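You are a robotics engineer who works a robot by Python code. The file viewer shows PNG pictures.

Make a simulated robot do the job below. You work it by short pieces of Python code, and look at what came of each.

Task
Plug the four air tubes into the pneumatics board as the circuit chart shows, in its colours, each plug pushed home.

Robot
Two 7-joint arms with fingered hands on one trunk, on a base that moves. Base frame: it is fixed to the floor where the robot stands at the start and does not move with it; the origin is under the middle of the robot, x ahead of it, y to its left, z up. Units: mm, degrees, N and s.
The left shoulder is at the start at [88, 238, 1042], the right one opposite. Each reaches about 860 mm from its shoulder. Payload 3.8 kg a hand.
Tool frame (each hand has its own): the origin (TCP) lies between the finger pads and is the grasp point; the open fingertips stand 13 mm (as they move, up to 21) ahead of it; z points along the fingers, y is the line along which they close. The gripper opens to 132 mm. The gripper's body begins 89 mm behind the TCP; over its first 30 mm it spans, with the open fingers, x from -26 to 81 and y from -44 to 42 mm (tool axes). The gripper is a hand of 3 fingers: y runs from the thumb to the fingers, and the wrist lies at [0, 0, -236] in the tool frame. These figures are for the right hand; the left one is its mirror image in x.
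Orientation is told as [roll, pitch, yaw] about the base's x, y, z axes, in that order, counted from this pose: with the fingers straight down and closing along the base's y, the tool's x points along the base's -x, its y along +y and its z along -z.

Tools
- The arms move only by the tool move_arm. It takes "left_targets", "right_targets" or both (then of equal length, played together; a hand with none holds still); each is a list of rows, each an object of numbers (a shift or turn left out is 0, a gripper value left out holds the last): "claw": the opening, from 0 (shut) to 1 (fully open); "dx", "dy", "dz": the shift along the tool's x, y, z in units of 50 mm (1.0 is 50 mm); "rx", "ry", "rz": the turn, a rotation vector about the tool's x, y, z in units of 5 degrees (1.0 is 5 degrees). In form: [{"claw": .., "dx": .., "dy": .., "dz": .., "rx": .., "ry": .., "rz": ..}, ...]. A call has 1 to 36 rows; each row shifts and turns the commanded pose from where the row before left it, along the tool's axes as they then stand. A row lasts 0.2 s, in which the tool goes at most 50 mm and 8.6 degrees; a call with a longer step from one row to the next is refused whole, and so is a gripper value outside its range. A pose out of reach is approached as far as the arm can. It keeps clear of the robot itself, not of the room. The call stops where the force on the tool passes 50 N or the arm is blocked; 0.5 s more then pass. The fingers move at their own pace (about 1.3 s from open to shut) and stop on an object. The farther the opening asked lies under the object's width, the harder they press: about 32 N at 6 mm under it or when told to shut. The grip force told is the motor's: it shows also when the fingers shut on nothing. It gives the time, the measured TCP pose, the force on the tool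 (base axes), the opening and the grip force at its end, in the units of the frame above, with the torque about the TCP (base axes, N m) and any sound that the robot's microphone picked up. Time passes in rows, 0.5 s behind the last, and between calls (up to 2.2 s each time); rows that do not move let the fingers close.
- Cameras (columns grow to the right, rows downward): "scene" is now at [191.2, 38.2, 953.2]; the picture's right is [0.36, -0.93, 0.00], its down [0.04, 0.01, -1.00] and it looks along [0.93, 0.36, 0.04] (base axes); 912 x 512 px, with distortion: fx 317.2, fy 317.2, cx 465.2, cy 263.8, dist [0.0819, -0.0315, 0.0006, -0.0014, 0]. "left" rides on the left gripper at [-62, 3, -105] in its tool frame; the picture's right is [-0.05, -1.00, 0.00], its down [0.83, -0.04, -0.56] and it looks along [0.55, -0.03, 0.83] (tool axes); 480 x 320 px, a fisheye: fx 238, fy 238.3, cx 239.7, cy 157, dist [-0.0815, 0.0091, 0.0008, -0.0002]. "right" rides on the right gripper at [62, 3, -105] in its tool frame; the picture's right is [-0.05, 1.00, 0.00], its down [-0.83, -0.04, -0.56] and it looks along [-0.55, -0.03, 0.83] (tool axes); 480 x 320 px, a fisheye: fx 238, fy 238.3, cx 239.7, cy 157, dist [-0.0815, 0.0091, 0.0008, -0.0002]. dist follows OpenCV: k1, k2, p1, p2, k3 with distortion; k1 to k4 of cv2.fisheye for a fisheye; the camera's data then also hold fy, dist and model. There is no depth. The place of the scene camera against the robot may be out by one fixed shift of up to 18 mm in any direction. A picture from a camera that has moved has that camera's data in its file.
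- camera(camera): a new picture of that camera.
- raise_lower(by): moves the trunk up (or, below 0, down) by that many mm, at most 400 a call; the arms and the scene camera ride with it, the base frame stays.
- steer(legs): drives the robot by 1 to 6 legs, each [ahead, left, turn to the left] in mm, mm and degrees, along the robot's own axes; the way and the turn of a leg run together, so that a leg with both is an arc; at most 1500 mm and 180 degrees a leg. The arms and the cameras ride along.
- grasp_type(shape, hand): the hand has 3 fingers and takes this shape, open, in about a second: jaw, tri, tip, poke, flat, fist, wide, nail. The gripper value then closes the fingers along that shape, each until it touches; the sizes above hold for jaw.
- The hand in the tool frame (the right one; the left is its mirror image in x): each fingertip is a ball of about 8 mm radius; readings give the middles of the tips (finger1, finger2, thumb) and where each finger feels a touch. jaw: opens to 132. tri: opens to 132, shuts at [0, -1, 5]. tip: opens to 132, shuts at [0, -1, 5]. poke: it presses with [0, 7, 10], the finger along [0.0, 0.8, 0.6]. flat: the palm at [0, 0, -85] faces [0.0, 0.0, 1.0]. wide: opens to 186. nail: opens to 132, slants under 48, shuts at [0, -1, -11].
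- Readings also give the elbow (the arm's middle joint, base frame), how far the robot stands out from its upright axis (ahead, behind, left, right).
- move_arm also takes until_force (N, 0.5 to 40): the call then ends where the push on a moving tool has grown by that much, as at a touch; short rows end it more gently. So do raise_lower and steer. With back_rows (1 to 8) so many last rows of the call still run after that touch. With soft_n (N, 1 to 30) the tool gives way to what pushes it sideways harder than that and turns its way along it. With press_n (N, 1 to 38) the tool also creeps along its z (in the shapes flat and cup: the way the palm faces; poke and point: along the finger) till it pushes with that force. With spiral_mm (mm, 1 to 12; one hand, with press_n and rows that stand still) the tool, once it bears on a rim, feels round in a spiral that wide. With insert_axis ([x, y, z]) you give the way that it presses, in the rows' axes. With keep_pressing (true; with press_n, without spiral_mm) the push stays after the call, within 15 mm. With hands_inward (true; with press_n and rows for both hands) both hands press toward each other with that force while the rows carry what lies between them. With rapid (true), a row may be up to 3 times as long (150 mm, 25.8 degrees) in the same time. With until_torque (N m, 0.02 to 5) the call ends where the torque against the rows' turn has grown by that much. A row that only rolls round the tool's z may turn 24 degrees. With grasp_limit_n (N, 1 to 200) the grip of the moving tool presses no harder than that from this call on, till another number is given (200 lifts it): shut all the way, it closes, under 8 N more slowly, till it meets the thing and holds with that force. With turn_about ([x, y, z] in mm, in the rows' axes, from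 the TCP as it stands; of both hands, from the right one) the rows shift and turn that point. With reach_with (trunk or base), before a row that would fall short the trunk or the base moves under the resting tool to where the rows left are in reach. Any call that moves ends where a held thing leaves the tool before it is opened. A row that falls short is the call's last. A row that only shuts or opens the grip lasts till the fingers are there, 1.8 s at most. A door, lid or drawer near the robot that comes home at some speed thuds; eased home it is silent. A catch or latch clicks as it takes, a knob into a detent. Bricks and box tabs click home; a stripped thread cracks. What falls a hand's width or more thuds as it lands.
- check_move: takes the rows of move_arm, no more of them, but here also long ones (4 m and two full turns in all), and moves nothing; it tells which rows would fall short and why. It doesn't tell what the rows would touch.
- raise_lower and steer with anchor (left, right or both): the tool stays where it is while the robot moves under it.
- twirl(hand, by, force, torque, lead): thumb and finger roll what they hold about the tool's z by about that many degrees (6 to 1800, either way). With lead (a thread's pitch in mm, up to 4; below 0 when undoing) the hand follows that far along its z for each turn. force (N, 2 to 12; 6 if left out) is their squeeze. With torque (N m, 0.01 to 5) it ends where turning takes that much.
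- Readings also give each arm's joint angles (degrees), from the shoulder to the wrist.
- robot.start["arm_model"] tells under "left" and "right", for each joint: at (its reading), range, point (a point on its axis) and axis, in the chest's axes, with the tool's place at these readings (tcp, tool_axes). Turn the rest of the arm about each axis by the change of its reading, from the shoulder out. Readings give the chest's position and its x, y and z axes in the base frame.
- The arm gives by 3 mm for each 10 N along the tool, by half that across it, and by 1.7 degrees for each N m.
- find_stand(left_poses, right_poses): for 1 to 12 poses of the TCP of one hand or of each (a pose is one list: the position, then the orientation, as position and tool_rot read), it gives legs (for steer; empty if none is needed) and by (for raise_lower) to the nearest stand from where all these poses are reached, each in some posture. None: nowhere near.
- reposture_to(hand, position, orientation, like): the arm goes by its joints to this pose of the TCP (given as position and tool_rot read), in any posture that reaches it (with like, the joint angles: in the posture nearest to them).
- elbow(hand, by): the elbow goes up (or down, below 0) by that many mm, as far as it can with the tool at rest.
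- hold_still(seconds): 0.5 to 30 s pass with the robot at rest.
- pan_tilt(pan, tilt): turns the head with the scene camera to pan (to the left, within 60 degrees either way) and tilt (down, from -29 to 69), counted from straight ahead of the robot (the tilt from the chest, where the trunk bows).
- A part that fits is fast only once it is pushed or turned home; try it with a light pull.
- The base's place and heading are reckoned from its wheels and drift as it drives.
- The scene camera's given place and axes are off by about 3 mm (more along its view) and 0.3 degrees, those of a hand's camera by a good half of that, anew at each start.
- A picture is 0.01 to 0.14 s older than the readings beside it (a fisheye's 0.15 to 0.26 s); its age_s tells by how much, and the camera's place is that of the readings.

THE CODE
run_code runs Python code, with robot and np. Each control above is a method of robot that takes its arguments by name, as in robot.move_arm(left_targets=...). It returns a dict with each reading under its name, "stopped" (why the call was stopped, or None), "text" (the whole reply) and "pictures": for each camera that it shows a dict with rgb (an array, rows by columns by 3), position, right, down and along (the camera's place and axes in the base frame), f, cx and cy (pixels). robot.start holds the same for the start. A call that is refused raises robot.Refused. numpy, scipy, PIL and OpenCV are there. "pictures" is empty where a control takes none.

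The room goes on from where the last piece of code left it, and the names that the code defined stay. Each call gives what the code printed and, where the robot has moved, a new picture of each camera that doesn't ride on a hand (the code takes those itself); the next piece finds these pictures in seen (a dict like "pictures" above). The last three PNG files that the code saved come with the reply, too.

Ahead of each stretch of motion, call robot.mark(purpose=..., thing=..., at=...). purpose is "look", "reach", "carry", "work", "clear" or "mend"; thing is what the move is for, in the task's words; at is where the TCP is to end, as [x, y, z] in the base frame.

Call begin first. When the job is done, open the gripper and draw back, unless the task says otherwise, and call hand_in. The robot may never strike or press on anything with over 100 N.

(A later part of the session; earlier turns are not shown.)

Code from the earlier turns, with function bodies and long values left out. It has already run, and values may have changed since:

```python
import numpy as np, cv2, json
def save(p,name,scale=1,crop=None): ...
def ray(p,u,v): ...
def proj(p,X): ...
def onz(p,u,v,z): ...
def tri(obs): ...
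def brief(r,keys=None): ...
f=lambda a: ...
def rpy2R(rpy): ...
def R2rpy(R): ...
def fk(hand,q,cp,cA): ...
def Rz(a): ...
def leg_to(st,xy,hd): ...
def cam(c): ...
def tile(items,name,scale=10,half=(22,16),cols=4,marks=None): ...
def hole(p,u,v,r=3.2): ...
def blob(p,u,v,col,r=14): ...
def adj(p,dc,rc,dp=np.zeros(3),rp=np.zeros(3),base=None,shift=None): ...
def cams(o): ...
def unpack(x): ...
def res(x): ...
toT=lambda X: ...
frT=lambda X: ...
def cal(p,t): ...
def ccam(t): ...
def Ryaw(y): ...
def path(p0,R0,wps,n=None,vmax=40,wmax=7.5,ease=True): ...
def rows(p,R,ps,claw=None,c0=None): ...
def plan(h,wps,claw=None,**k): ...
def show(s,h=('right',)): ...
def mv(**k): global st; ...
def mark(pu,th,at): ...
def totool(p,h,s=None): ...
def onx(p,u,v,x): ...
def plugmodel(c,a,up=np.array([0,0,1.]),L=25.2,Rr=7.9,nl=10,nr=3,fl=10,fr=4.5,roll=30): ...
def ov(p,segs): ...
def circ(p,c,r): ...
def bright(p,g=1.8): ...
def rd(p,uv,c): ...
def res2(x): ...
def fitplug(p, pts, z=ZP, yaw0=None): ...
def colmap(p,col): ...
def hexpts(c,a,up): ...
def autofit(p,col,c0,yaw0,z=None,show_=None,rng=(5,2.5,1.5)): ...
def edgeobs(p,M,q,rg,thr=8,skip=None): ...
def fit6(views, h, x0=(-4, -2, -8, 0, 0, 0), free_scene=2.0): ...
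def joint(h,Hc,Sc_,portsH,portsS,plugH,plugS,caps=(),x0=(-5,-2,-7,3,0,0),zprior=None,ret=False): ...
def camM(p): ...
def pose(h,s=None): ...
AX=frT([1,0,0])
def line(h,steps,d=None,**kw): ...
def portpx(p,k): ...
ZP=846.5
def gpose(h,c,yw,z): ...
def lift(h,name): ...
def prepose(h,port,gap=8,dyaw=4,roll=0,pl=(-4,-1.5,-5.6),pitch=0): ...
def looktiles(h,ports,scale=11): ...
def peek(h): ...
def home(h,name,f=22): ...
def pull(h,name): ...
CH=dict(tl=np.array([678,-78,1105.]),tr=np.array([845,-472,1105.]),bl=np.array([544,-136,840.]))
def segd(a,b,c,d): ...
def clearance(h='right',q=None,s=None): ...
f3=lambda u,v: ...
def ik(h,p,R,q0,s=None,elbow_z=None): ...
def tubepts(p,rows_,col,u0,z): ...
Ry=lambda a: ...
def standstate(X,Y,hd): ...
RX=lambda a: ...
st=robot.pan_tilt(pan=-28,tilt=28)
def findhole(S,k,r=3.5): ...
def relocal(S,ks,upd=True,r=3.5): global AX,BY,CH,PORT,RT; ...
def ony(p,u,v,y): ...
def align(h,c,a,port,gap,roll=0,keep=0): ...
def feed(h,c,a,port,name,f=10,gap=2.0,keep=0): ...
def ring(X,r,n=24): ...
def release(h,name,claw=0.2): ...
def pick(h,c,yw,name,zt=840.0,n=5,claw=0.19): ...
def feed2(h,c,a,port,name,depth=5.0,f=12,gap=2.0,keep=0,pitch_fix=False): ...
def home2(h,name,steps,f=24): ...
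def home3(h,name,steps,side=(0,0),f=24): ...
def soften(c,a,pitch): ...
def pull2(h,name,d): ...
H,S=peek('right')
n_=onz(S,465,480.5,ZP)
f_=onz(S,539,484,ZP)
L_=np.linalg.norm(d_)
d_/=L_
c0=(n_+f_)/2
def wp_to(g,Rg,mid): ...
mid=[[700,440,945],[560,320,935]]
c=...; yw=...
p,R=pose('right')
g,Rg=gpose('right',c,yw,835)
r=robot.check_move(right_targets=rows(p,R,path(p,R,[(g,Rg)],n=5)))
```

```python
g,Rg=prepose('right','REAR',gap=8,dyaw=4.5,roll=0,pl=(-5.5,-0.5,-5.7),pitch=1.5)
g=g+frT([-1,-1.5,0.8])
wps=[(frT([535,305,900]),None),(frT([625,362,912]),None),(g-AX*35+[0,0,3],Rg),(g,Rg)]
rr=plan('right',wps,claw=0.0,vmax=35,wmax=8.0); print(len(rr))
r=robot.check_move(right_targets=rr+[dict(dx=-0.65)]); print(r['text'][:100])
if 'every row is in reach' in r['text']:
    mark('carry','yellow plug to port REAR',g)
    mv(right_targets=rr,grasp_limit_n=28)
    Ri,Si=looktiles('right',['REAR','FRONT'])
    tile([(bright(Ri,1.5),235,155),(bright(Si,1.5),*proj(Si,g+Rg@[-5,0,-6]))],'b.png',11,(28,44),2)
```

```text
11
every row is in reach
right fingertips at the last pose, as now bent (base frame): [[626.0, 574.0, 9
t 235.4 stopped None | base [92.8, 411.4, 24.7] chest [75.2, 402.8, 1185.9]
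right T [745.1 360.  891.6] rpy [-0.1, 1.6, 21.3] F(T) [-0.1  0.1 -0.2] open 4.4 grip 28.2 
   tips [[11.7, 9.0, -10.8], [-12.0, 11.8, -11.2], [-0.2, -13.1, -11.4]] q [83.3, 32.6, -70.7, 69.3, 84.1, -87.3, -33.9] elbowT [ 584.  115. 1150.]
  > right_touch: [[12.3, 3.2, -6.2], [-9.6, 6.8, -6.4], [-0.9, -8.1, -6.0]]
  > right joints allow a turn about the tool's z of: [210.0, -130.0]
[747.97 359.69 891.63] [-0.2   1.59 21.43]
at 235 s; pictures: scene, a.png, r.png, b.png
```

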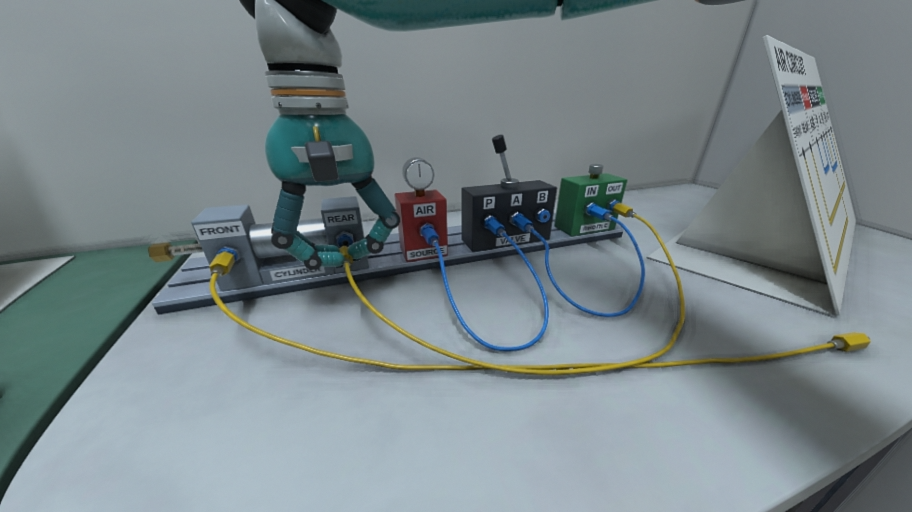

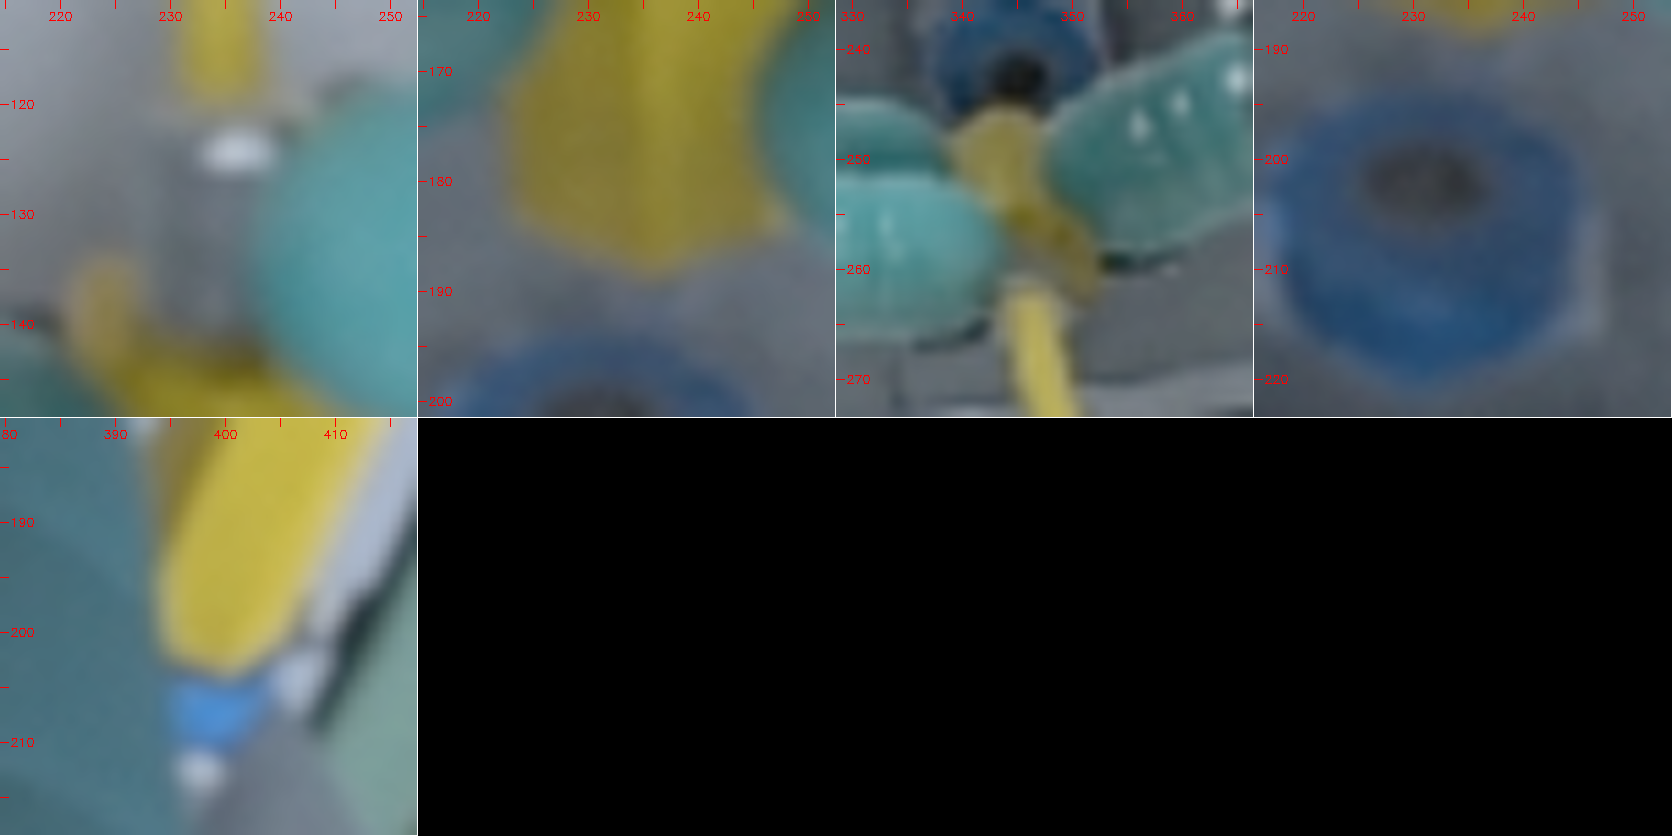

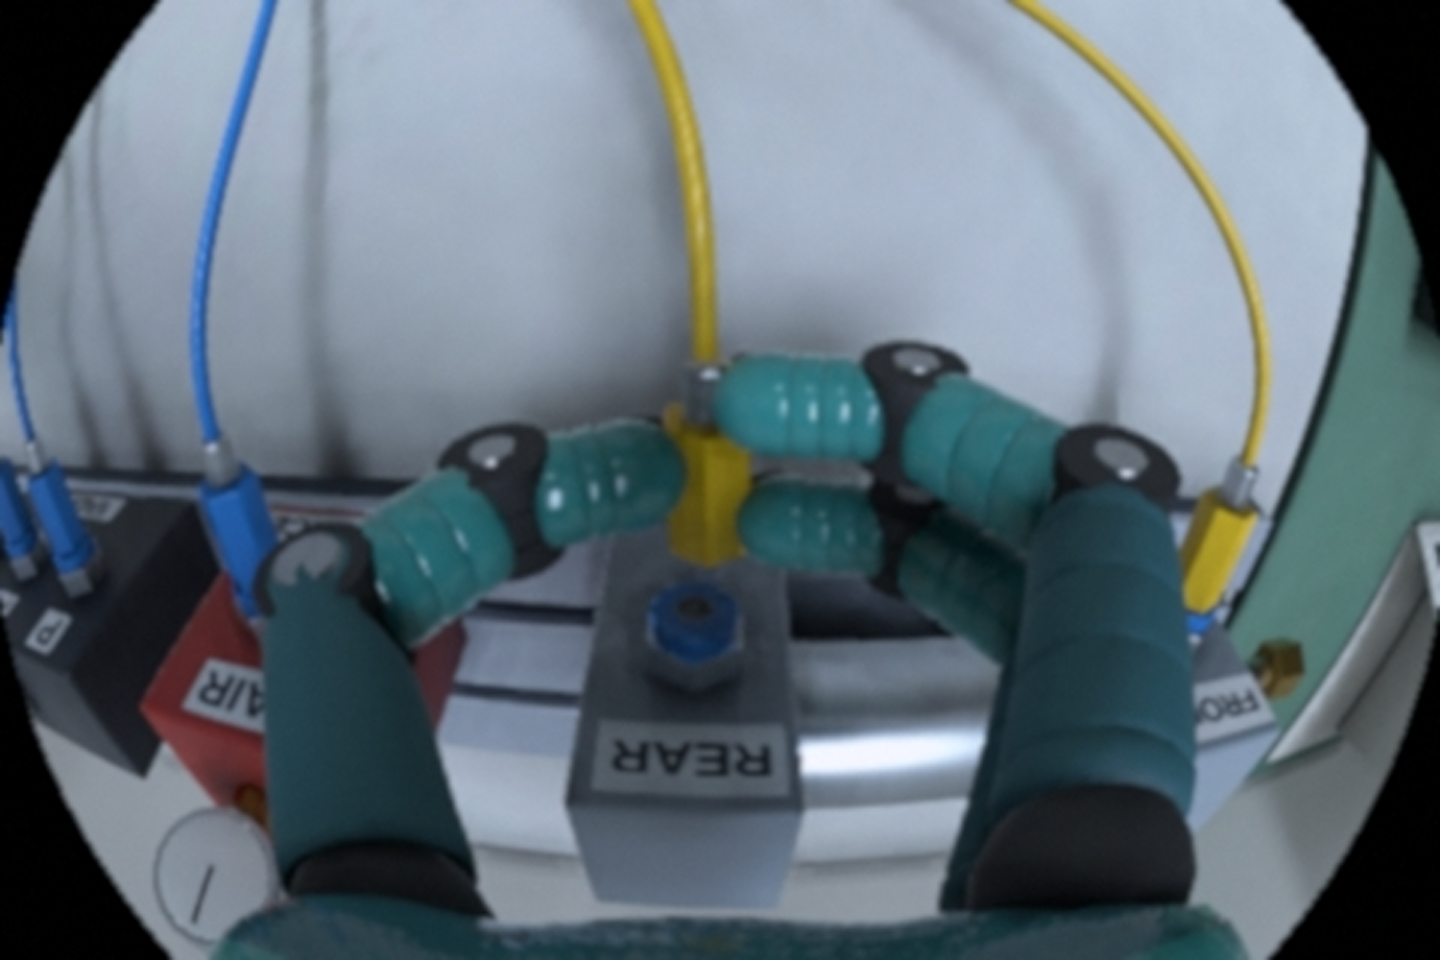

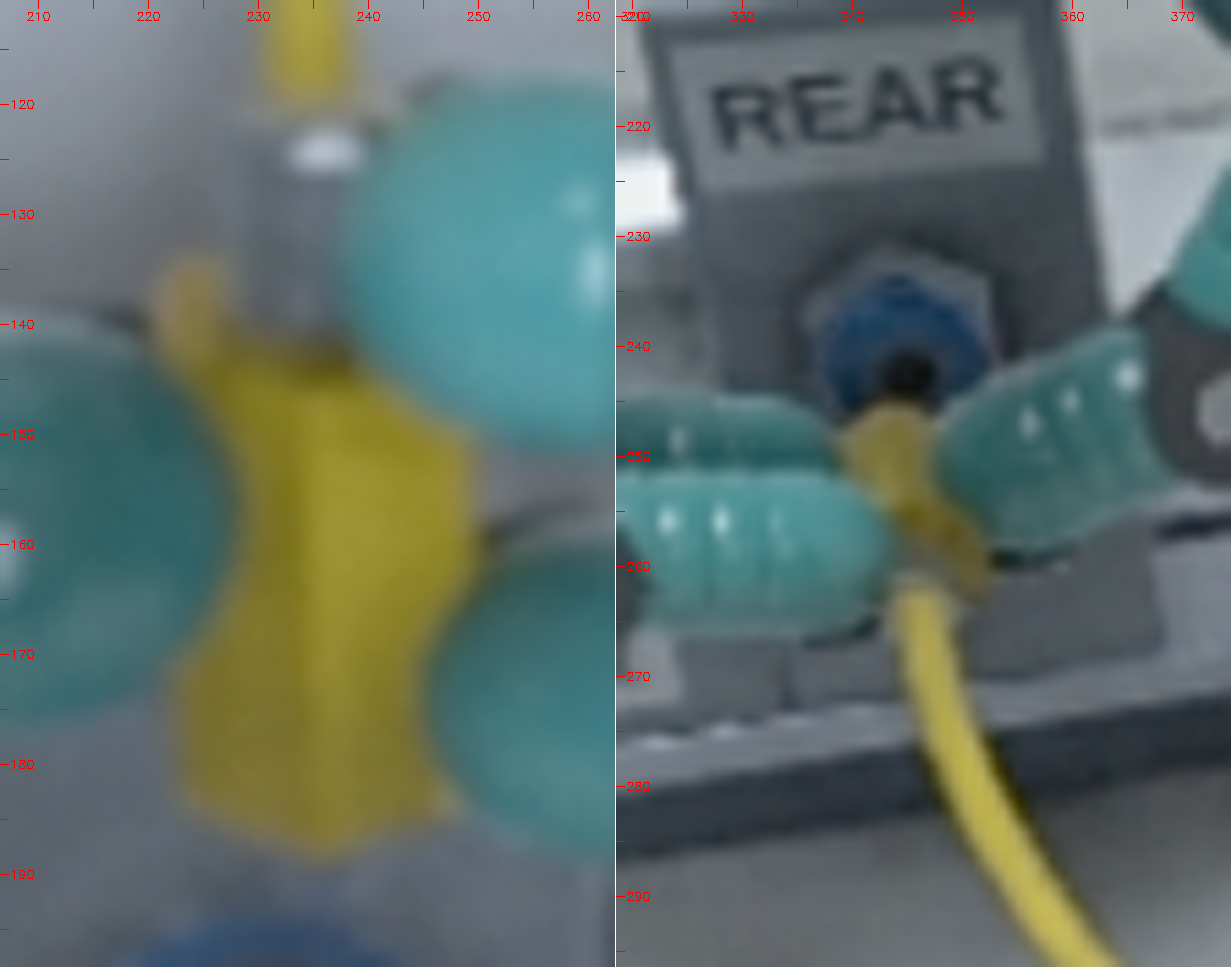

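```python
tile([(bright(Ri,1.5),305,120),(bright(Ri,1.5),373,152.7),(bright(Ri,1.5),163,150.3),(bright(Si,1.5),313,260),(bright(Si,1.5),283,240),(bright(Si,1.5),375,246)],'b.png',12,(15,15),3)
print({k:findhole(Si,k) for k in ('B',)})
```

```text
{'B': (np.float64(544.679914833215), np.float64(216.50234208658628))}
at 235 s; pictures: b.png
```

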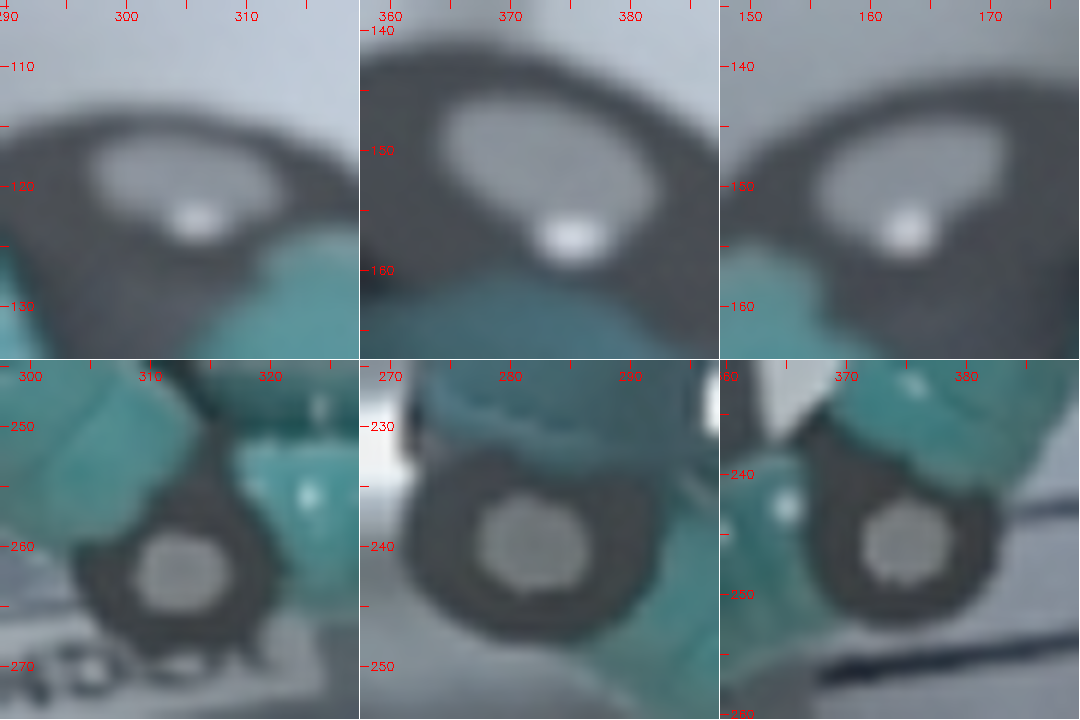

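```python
pS={'B':findhole(Si,'B'),'REAR':(345.1,242.8)}
c,a,PN,x=joint('right',Ri,Si,{'REAR':(231.0,202.3)},pS,
 {(1,90):(236.0,189.2),(1,150):(223,184),(1,30):(248.3,184.3),(-1,90):(235.3,145.8),(-1,210):(222,134.8),(-1,150):(220.3,143.5),'fer':(234.8,120)},
 {'fer':(346.5,264),(1,90):(343.5,245),(-1,90):(345.3,254.3),(-1,150):(351.5,257),(-1,210):(352.3,263),(1,30):(338.3,248.5)},
 caps=[((304.7,119.8),(312.6,262.2)),((373.2,152.3),(282,239.9)),((163.2,150),(375,245.6))],x0=(-5,-1,-6,2,0,0),zprior=(-5.5,1.0))
print(toT(PN['REAR']), toT(c+a*22.5)-toT(PN['REAR']))
```

```text
cost 10.0 n 59 plug(tool) [-6.33 -0.21 -4.85  2.65 -2.34 -0.85] sd [0.5  0.15 0.67 0.54 0.92 1.54] 
 board [-1.19 -1.92  0.44  0.26] [1.67 0.98 1.06 0.39] scene [-0.18 -1.82  0.2  -0.03 -0.02  0.  ] scale,fer [-0.33  9.49]
 plug T [754.43 360.05 896.31] axis T [1.   0.04 0.01] yaw 2.2 pitch 0.7
 caps tool [array([ 20.1,  31. , -15.4]), array([ 20.6,  50.8, -43.3]), array([  9.5, -32. , -17.4])]
[779.33 358.24 901.14] [-2.42  2.68 -4.55]
at 235 s; pictures: none, as the robot has not moved
```

```python
feed2('right',c,a,PN['REAR'],'yellow plug into REAR',gap=2.6)
H,S=peek('right')
```

```text
[747.77 358.13 896.46] [-0.2   1.59 19.21]
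t 237.8 stopped None | base [92.8, 411.4, 24.7] chest [74.9, 402.7, 1185.9]
right T [749.2 358.1 897. ] rpy [0.2, 2.1, 19.2] F(T) [-1.4 -0.2  1. ] open 4.2 grip 27.7 
   tips [[11.7, 9.0, -10.8], [-12.0, 11.8, -11.2], [-0.2, -13.1, -11.4]] q [83.7, 32.3, -70.1, 67.6, 84.6, -87.9, -33.3] elbowT [ 581.  121. 1153.]
  > left_mean force: [-0.05, -0.28, 0.05]
  > right_mean force: [-2.36, -0.57, 1.23]
  > right_touch: [[12.7, 3.6, -5.6], [-9.2, 6.3, -5.5], [-0.6, -7.2, -5.8]]
  > right joints allow a turn about the tool's z of: [210.0, -130.0]
[752.37 357.63 898.01] [-0.1   1.9  19.08]
at 238 s; pictures: scene, a.png
```

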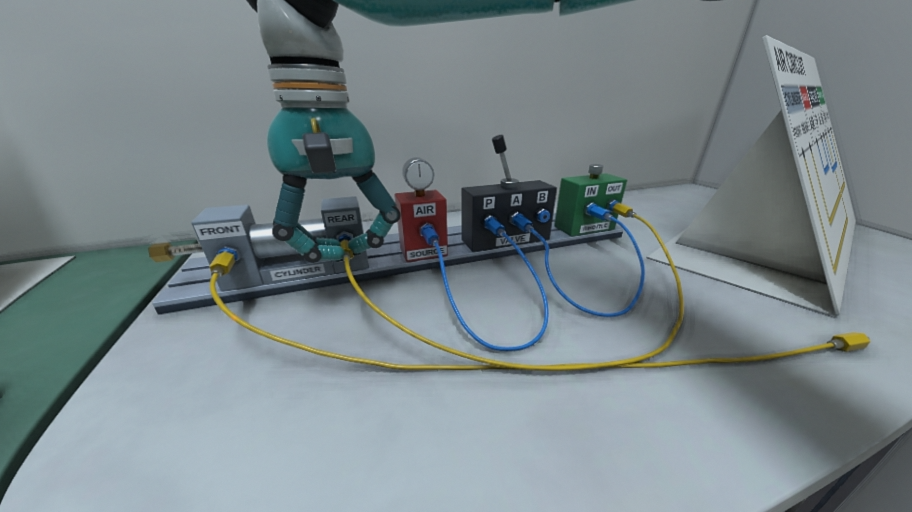

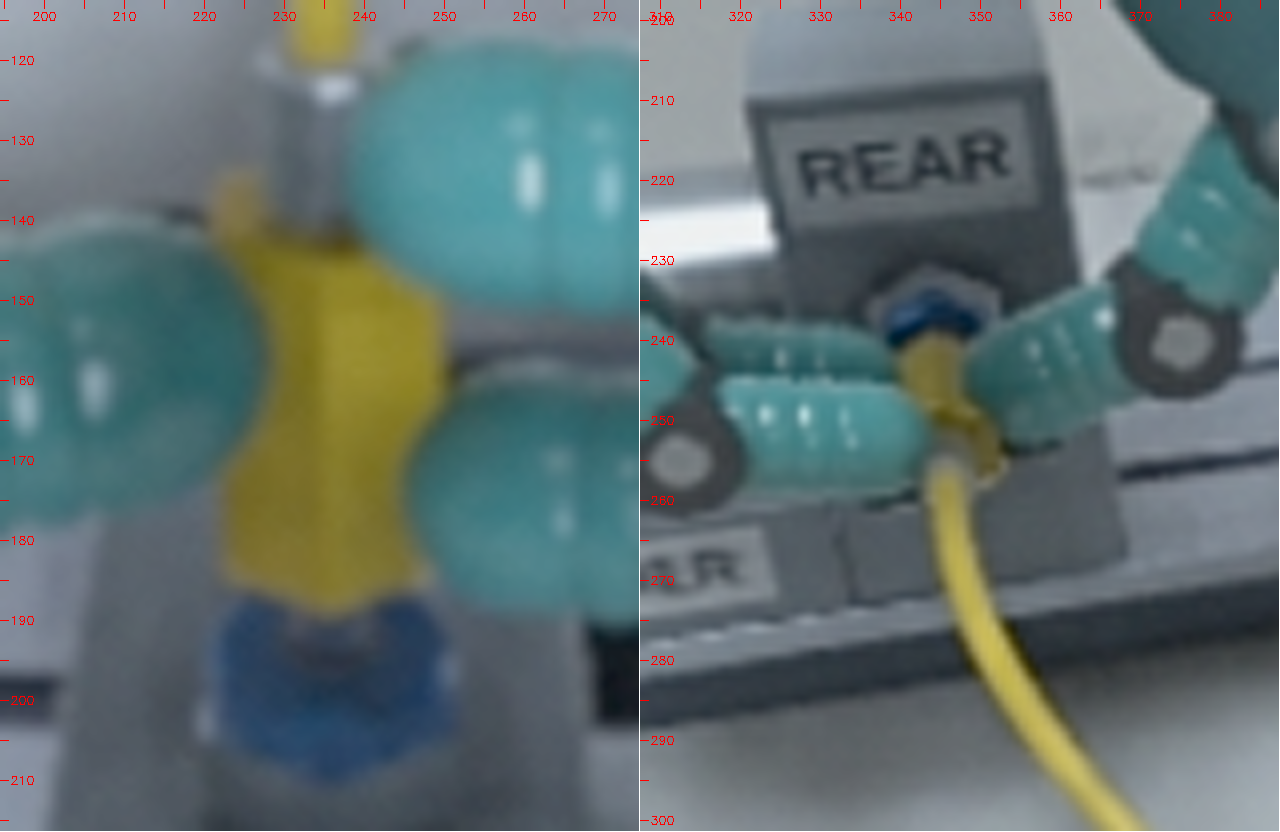

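```python
ok=home3('right','yellow plug into REAR',[1.3,1.3,1.3,1.3],side=(0,0.4),f=12)
print(ok); H,S=peek('right')
```

```text
t 239.2 stopped None | base [92.8, 411.4, 24.7] chest [74.3, 402.4, 1185.9]
right T [753.9 358.7 897.1] rpy [0.0, 2.0, 19.1] F(T) [-8.  -1.9  1. ] open 4.2 grip 28.2 
   tips [[11.7, 9.0, -10.8], [-12.0, 11.8, -11.2], [-0.2, -13.1, -11.4]] q [83.8, 31.7, -70.1, 66.1, 84.6, -88.0, -34.1] elbowT [ 582.  119. 1154.]
  > left_mean force: [-0.23, 0.08, 0.02]
  > right_mean force: [-7.41, -3.34, 0.71]
  > right_touch: [[14.2, 4.3, -5.9], [-9.3, 5.9, -6.4], [-1.2, -7.2, -6.6]]
  > right joints allow a turn about the tool's z of: [210.0, -130.0]
False
[754.31 358.43 897.48] [-0.09  1.93 19.1 ]
at 239 s; pictures: scene, a.png
```

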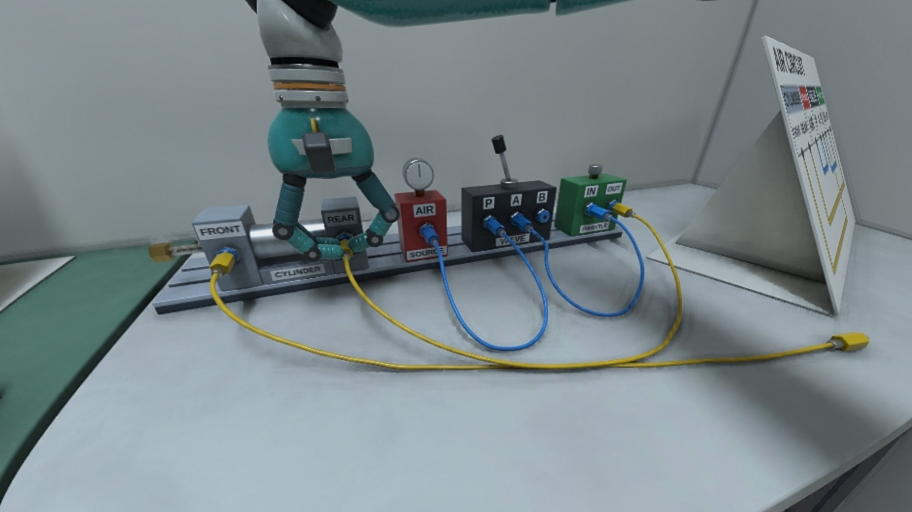

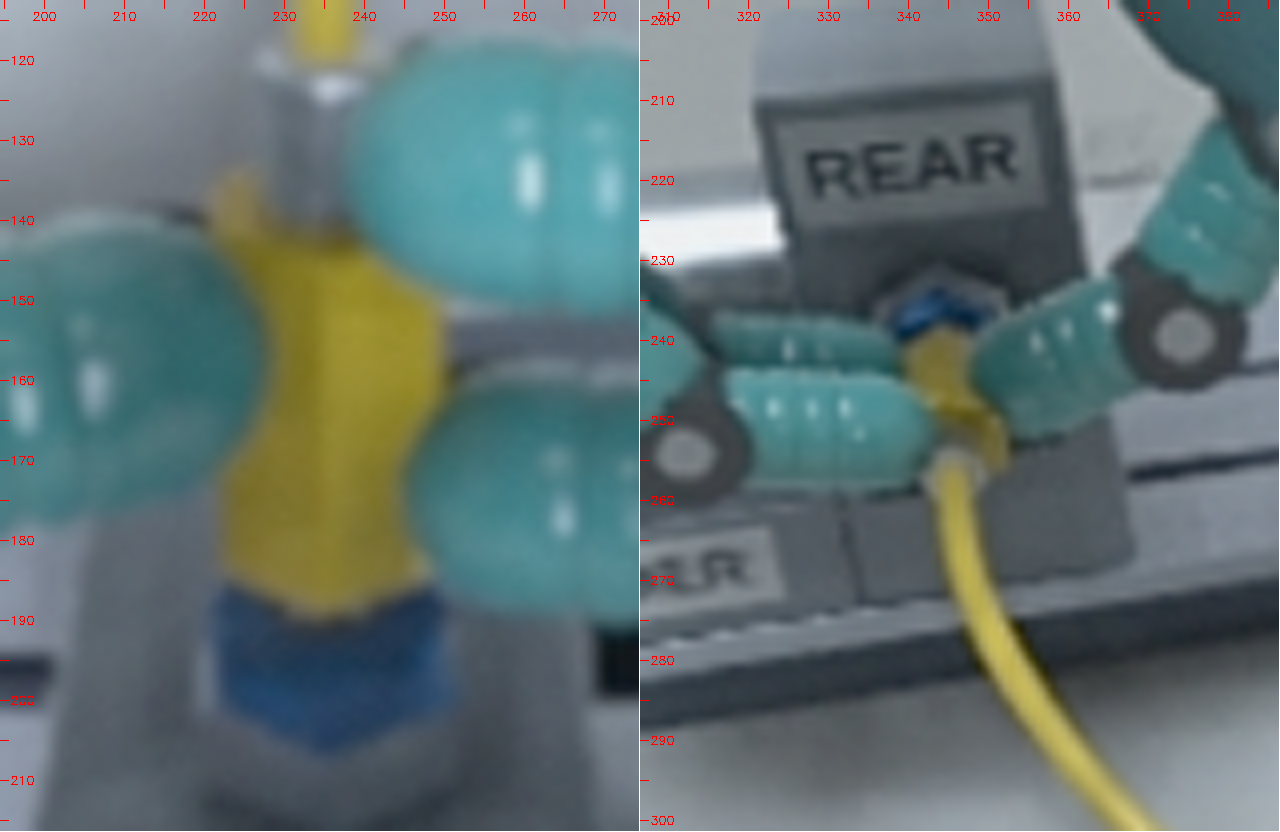

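```python
ok=home3('right','yellow plug into REAR',[1.5,1.5,2,2,1.5,1.5,1.2,0.8],side=(-0.4,0.3))
print(ok)
if ok:
    F=toT(np.array(st['right_mean force']))[0]
    pull2('right','yellow plug in REAR',0.5*(6-F))
H,S=peek('right')
tile([(bright(S,1.2),835,325)],'b.png',8,(60,40),1)
```

```text
t 241.4 stopped None | base [92.7, 411.4, 24.7] chest [74.1, 401.4, 1184.0]
right T [759.1 357.9 896.7] rpy [0.0, 2.3, 19.4] F(T) [-20.   -2.    0.2] open 4.1 grip 28.1 
   tips [[11.7, 9.0, -10.8], [-12.0, 11.8, -11.2], [-0.2, -13.1, -11.4]] q [84.2, 30.7, -70.0, 63.1, 84.8, -88.1, -36.3] elbowT [ 581.  129. 1154.]
  > left_mean force: [0.05, 0.04, 0.06]
  > right_mean force: [-18.68, -6.21, -0.33]
  > right_touch: [[12.3, 3.6, -6.1], [-9.4, 6.0, -6.6], [0.2, -6.8, -6.1]]
  > right joints allow a turn about the tool's z of: [210.0, -130.0]
  > heard: snap
True
t 242.7 stopped None | base [92.8, 411.4, 24.7] chest [76.6, 401.9, 1183.8]
right T [758.7 357.6 896.9] rpy [0.1, 1.6, 19.1] F(T) [ 6.1  1.6 -0.6] open 4.1 grip 27.8 
   tips [[11.7, 9.0, -10.8], [-12.4, 10.9, -10.0], [-0.2, -13.1, -11.4]] q [83.9, 31.6, -69.7, 65.4, 84.2, -87.9, -34.7] elbowT [ 583.  124. 1153.]
  > left_mean force: [0.12, -0.1, -0.05]
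  > right_mean force: [5.45, 3.28, 0.04]
  > right_touch: [[13.1, 4.3, -5.7], [-9.8, 5.8, -5.7], [0.5, -7.6, -6.2]]
  > right joints allow a turn about the tool's z of: [210.0, -130.0]
[760.26 357.65 896.8 ] [ 0.07  1.7  19.05]
at 243 s; pictures: scene, a.png, b.png
```

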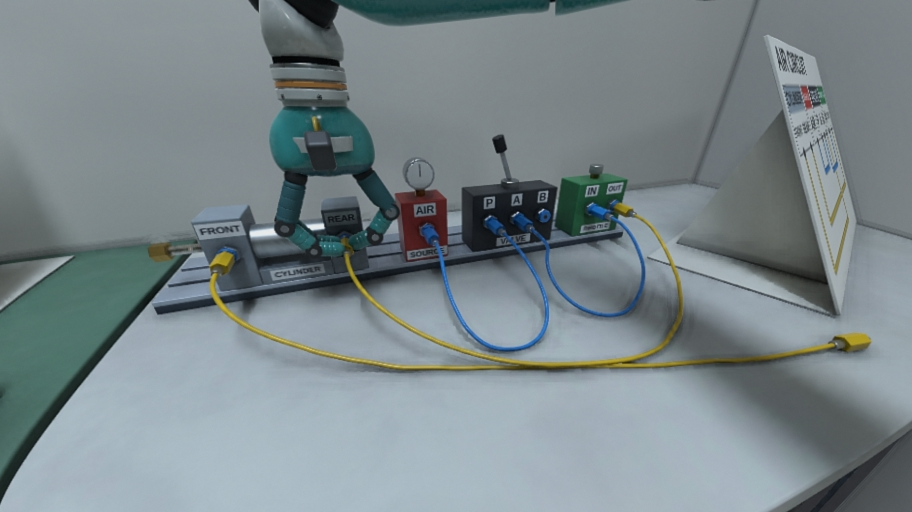

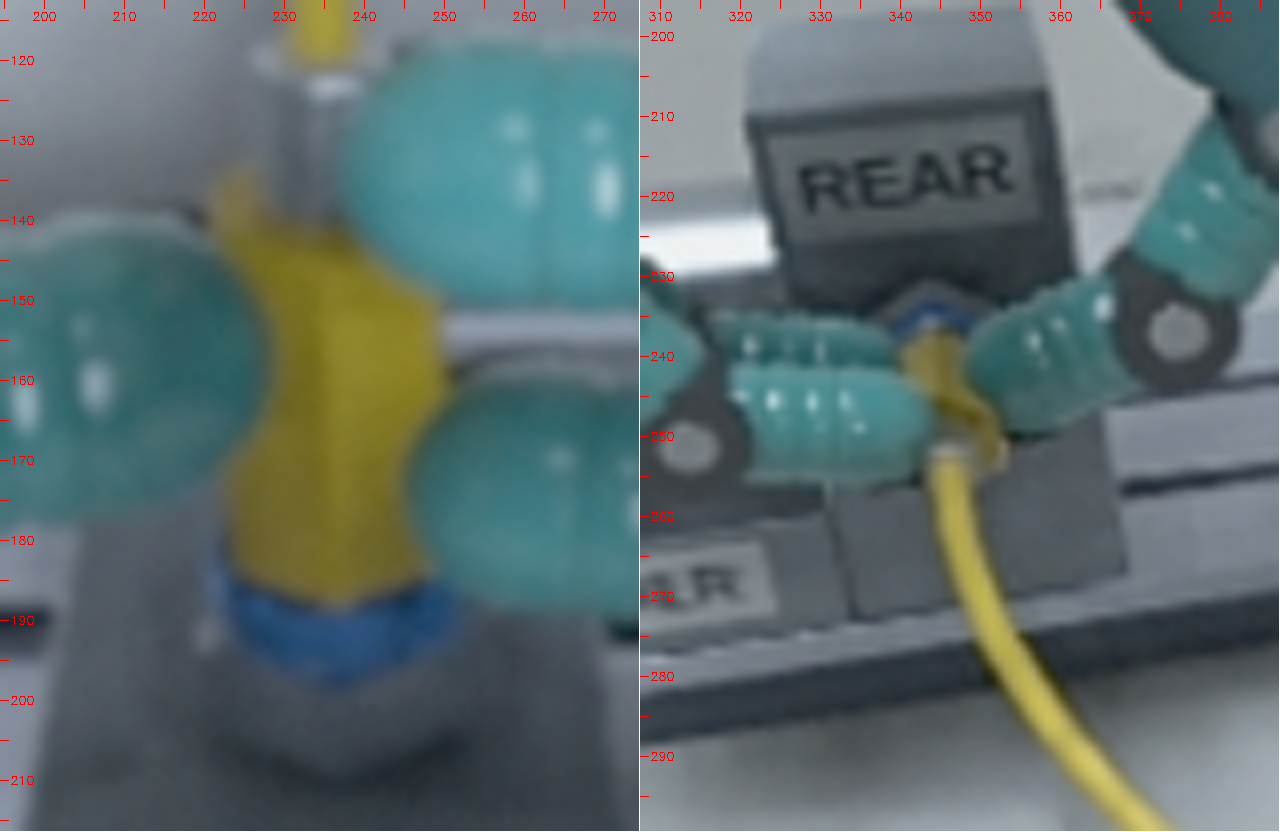

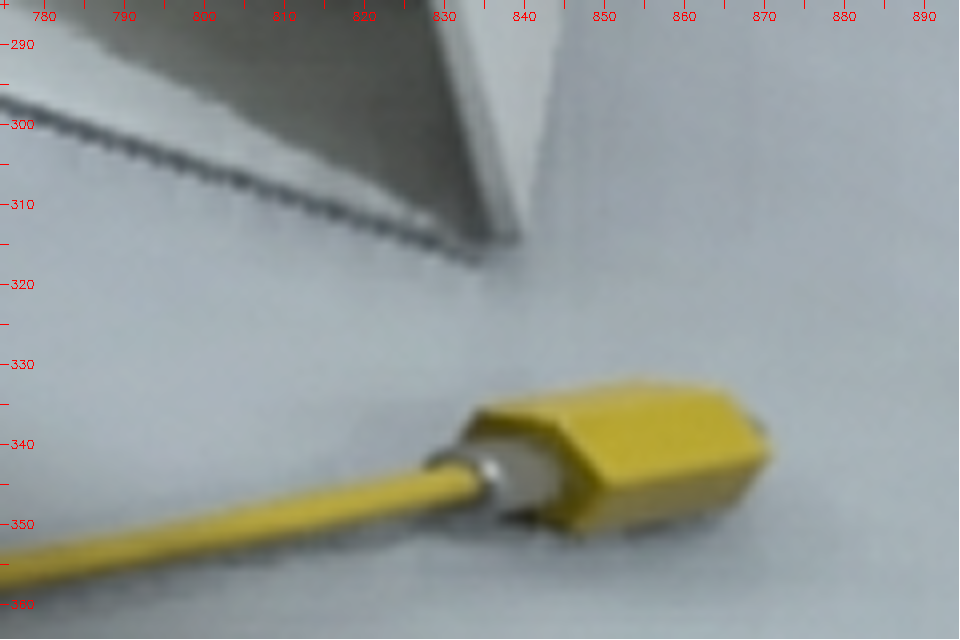

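```python
f_=onz(S,832.5,344.5,ZP); r_=onz(S,841,343,ZP); n_=onz(S,861,339.8,ZP); t_=onz(S,790,353.3,843)
d_=n_-f_; print(np.linalg.norm(d_)); d_/=np.linalg.norm(d_); yw=np.degrees(np.arctan2(d_[1],d_[0])); c0=(n_+r_)/2
print(yw,toT(c0),toT(f_),toT(t_))
print({k:v for k,v in CH.items()})
print('foot',toT(onz(S,839.5,314.5,840.5)),toT(onz(S,834,317.5,839.5)),'base far',toT(onz(S,648,258,840)), 'bottom right',toT(onz(S,853,226,840.5)))
g,Rg=gpose('right',c0,yw,838)
# coarse hand points (tool frame) with radii
HP=[((x,y,z),r) for x in (-12,12) for (y,z,r) in ((20,-11,8),(43,-15,9),(60,-44,10),(45,-80,11))]+[((0,-21,-12),8),((0,-42,-18),10),((0,-62,-45),11),((0,-45,-80),12),((0,0,-115),48),((0,0,-165),42),((0,0,-200),40),((0,0,-236),48),((62,3,-110),25),((-35,0,-120),20)]
def handclear(p,R):
    out=[]
    tl,tr,bl=[np.array(CH[k],float) for k in ('tl','tr','bl')]; br=bl+tr-tl
    A=np.array([bl+(br-bl)*u+(tl-bl)*v for u in np.linspace(0,1,40) for v in np.linspace(0,1,60)])
    back=toT(onz(S,648,258,840)); mid=bl+(tl-bl)*0.75
    A=np.vstack([A]+[[bl+(back-bl)*u+(mid-bl)*v for u in np.linspace(0,1,40) for v in np.linspace(0,1,40) if u+v<=1]])
    d=[np.linalg.norm(A-toT(p+R@np.array(q,float)),axis=1).min()-r for q,r in HP]
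    return round(min(d),1),HP[int(np.argmin(d))]
for z in (838,860,878,910,950): print(z,handclear(np.r_[g[:2],z],Rg))
```

```text
34.71381045907277
-82.33817320605884 [510.58 -83.64 846.5 ] [513.98 -61.38 846.5 ] [521.34 -16.34 843.  ]
{'tl': array([ 677.52,  -70.43, 1105.  ]), 'tr': array([ 846.96, -470.1 , 1105.  ]), 'bl': array([ 545.96, -134.1 ,  840.  ])}
foot [ 543.58 -139.68  840.5 ] [ 542.97 -129.45  839.5 ] base far [715.96 -56.35 840.  ] bottom right [ 692.32 -491.71  840.5 ]
838 (np.float64(10.0), ((-12, 60, -44), 10))
860 (np.float64(9.7), ((-12, 60, -44), 10))
878 (np.float64(11.5), ((-12, 60, -44), 10))
910 (np.float64(21.0), ((-12, 60, -44), 10))
950 (np.float64(37.5), ((-12, 60, -44), 10))
at 243 s; pictures: none, as the robot has not moved
```

```python
g,Rg=gpose('right',c0,yw,880); g=g+frT([0,10,0])
mid=[[700,300,955],[560,60,945]]
def wp_to2(g,Rg,mid):
    p,R=pose('right'); return [(p-R[:,2]*28-AX*5,R)]+[(frT(m),None) for m in mid]+[(g+frT([0,14,22]),Rg),(g,Rg)]
wps=wp_to2(g,Rg,mid); p,R=pose('right')
r=robot.check_move(right_targets=plan('right',wps,claw=0.175,vmax=45,wmax=8.3)); print(r['text'][:300])
q=np.array(st['right_joint angles'])
for (pp,RR) in path(p,R,wps,vmax=45,wmax=8.3):
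    q,e=ik('right',pp,RR,q); print(toT(pp).round(),R2rpy(RR).round(),q.round(),round(e,1),clearance('right',q)[0],clearance('right',q)[2],handclear(pp,RR)[0])
gB,RB=prepose('right','B',gap=8,dyaw=3,roll=12,pl=(-5.5,-0.4,-5.5),pitch=1.5)
p,R=g,Rg
for (pp,RR) in path(p,R,[(frT([520,-50,905]),None),(frT([600,40,925]),None),(gB-AX*40+[0,0,6],RB),(gB,RB)],vmax=35,wmax=8)+[(gB+AX*20,RB)]:
    q,e=ik('right',pp,RR,q); print(toT(pp).round(),R2rpy(RR).round(),q.round(),round(e,1),clearance('right',q)[0],clearance('right',q)[2],handclear(pp,RR)[0])
```

```text
every row is in reach
right fingertips at the last pose, as now bent (base frame): [[513.0, 91.0, 894.0], [518.0, 67.0, 893.0], [493.0, 76.0, 896.0]]
[759. 358. 912.] [ 0.  2. 19.] [ 85.  32. -69.  66.  85. -89. -34.] 0.0 [219. 219. 437.] [ 585.  120. 1160.] 360.4
[750. 354. 934.] [ 0.  2. 16.] [ 86.  35. -68.  71.  86. -91. -28.] 0.0 [212. 212. 431.] [ 585.  109. 1171.] 358.9
[723. 327. 950.] [-0.  2.  8.] [ 84.  42. -67.  83.  87. -93. -16.] 0.0 [184. 184. 401.] [ 579.   68. 1177.] 332.5
[697. 296. 955.] [-0.  1.  0.] [ 82.  49. -65.  93.  88. -93.  -5.] 0.0 [165. 165. 367.] [ 569.   28. 1180.] 302.4
[676. 266. 955.] [-0.  1. -7.] [ 80.  55. -64. 102.  89. -92.   5.] 0.0 [159. 159. 335.] [ 554.   -6. 1181.] 275.8
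[654. 234. 954.] [ -0.   1. -15.] [ 77.  62. -63. 109.  90. -91.  13.] 0.0 [166. 163. 304.] [ 536.  -40. 1185.] 251.4
[634. 200. 953.] [ -0.   1. -23.] [ 74.  69. -62. 116.  91. -90.  21.] 0.0 [187. 172. 273.] [ 512.  -73. 1192.] 227.4
[614. 166. 952.] [ -0.   1. -31.] [ 71.  76. -61. 121.  92. -87.  27.] 0.0 [219. 183. 243.] [ 484. -103. 1202.] 195.6
[595. 131. 950.] [ -0.   1. -39.] [ 68.  84. -61. 126.  92. -84.  32.] 0.0 [259. 193. 216.] [ 451. -129. 1216.] 164.6
[577.  96. 948.] [ -0.   1. -47.] [ 64.  92. -61. 129.  93. -80.  35.] 0.0 [303. 196. 192.] [ 415. -150. 1234.] 137.6
[561.  62. 945.] [ -0.   0. -55.] [ 61. 100. -62. 131.  94. -75.  37.] 0.0 [347. 190. 169.] [ 378. -163. 1255.] 116.7
[545.  26. 939.] [ -0.   0. -63.] [ 58. 107. -64. 132.  95. -69.  39.] 0.0 [385. 177. 148.] [ 342. -169. 1278.] 102.4
[529. -11. 928.] [ -0.   0. -71.] [ 55. 114. -68. 132.  95. -63.  39.] 0.0 [412. 170. 129.] [ 313. -169. 1297.] 74.2
[516. -43. 911.] [ -0.   0. -79.] [ 52. 118. -72. 131.  95. -57.  41.] 0.0 [425. 167. 116.] [ 297. -167. 1308.] 43.9
[511. -63. 893.] [  0.   0. -82.] [ 50. 118. -75. 128.  94. -53.  42.] 0.0 [425. 161. 105.] [ 295. -167. 1308.] 26.8
[512. -70. 880.] [  0.   0. -82.] [ 49. 117. -76. 127.  93. -51.  41.] 0.0 [421. 154.  97.] [ 300. -169. 1303.] 19.2
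[513. -66. 887.] [  0.   0. -80.] [ 49. 117. -76. 127.  93. -52.  39.] 0.0 [423. 157. 100.] [ 298. -168. 1305.] 24.1
[517. -56. 900.] [  1.   1. -74.] [ 51. 118. -74. 129.  95. -53.  33.] 0.0 [426. 161. 106.] [ 295. -167. 1309.] 35.0
[524. -42. 908.] [  2.   2. -66.] [ 52. 117. -73. 129.  96. -54.  27.] 0.0 [424. 162. 109.] [ 297. -168. 1307.] 51.4
[534. -26. 914.] [  2.   2. -58.] [ 54. 116. -71. 129.  96. -56.  21.] 0.0 [418. 159. 111.] [ 305. -169. 1301.] 68.4
[548. -10. 918.] [  3.   3. -50.] [ 55. 113. -70. 129.  97. -58.  15.] 0.0 [408. 153. 113.] [ 317. -170. 1292.] 69.0
[563.   7. 922.] [  4.   3. -42.] [ 57. 109. -68. 127.  97. -60.   9.] 0.0 [394. 146. 116.] [ 332. -170. 1282.] 64.5
[579.  23. 924.] [  5.   3. -35.] [ 58. 106. -67. 125.  98. -62.   3.] 0.0 [378. 138. 119.] [ 349. -169. 1270.] 64.2
[595.  36. 925.] [  6.   3. -27.] [ 59. 102. -66. 122.  98. -64.  -4.] 0.0 [360. 131. 120.] [ 365. -167. 1259.] 68.4
[611.  48. 924.] [  8.   3. -19.] [ 61.  99. -66. 119.  99. -65. -12.] 0.0 [341. 125. 117.] [ 381. -163. 1249.] 75.6
[629.  59. 921.] [  9.   3. -11.] [ 61.  95. -66. 116.  99. -67. -20.] 0.0 [320. 118. 113.] [ 399. -157. 1237.] 70.0
[648.  69. 916.] [10.  3. -3.] [ 62.  91. -66. 111.  99. -68. -29.] 0.0 [297. 111. 110.] [ 416. -150. 1224.] 64.8
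[667.  77. 911.] [10.  2.  5.] [ 63.  87. -65. 106. 100. -69. -38.] 0.0 [274. 102. 109.] [ 434. -141. 1212.] 62.5
[687.  83. 905.] [11.  2. 13.] [ 64.  83. -65. 100. 100. -71. -48.] 0.0 [252.  93. 111.] [ 450. -131. 1200.] 63.9
[708.  86. 901.] [12.  1. 20.] [ 65.  79. -65.  94. 101. -73. -58.] 0.0 [231.  84. 117.] [ 466. -119. 1190.] 69.0
[734.  87. 897.] [12.  1. 20.] [ 66.  75. -66.  87. 101. -74. -61.] 0.0 [211.  77. 127.] [ 482. -104. 1181.] 79.1
[745.  86. 895.] [12.  1. 20.] [ 67.  73. -66.  83. 101. -75. -63.] 0.0 [202.  74. 132.] [ 489.  -97. 1177.] 84.4
[765.  86. 895.] [12.  1. 20.] [ 69.  69. -66.  77. 101. -77. -66.] 0.0 [188.  73. 145.] [ 502.  -84. 1173.] 96.5
at 243 s; pictures: scene
```

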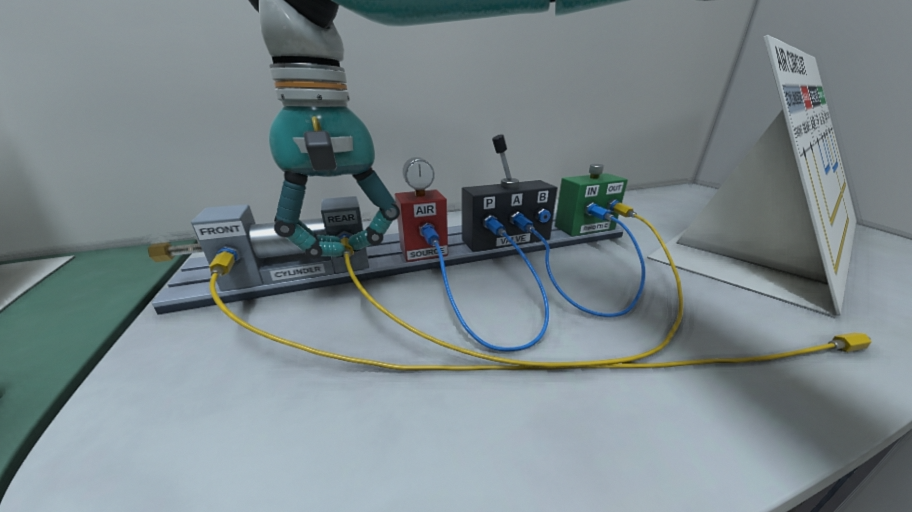

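```python
release('right','yellow plug in REAR',claw=0.175)
if st['stopped'] is None and np.linalg.norm(st['right_wrist_force'])<4:
    mark('reach','last plug of the yellow tube in FRONT',g)
    mv(right_targets=plan('right',wp_to2(g,Rg,mid),claw=0.175,vmax=45,wmax=8.3))
    Rj=ccam('right'); Sj=ccam('scene'); save(Rj,'r.png',3)
    c,yw=autofit(Rj,'y',c0,yw,show_='b.png')
    tile([(bright(Sj,1.2),835,280)],'a.png',5,(75,90),1)
```

```text
t 244.4 stopped None | base [92.8, 411.4, 24.7] chest [75.3, 402.2, 1184.9]
right T [758.8 357.5 896.8] rpy [0.0, 2.0, 19.1] F(T) [0.3 0.5 0.2] open 22.6 grip 0.1 
   tips [[12.2, 20.2, -11.0], [-11.7, 19.3, -10.5], [-0.3, -21.0, -11.6]] q [83.9, 31.4, -69.7, 64.7, 84.4, -88.1, -35.2] elbowT [ 581.  123. 1154.]
  > right joints allow a turn about the tool's z of: [210.0, -130.0]
t 248.6 stopped None | base [92.8, 411.4, 24.7] chest [77.1, 401.7, 1183.4]
right T [509.5 -68.6 882.7] rpy [0.0, 0.3, -82.4] F(T) [ 0.6 -0.7  0.6] open 22.9 grip 0.0 
   tips [[12.2, 20.2, -11.0], [-12.0, 20.0, -10.4], [0.6, -19.4, -12.3]] q [44.8, 117.5, -72.2, 127.3, 93.8, -50.0, 40.7] elbowT [ 298. -167. 1306.]
  > right joints allow a turn about the tool's z of: [130.0, -210.0]
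autofit n 32 rms 0.32 mean -0.27 T [512.5  -87.33 846.5 ] yaw -81.8
at 249 s; pictures: scene, r.png, b.png, a.png
```

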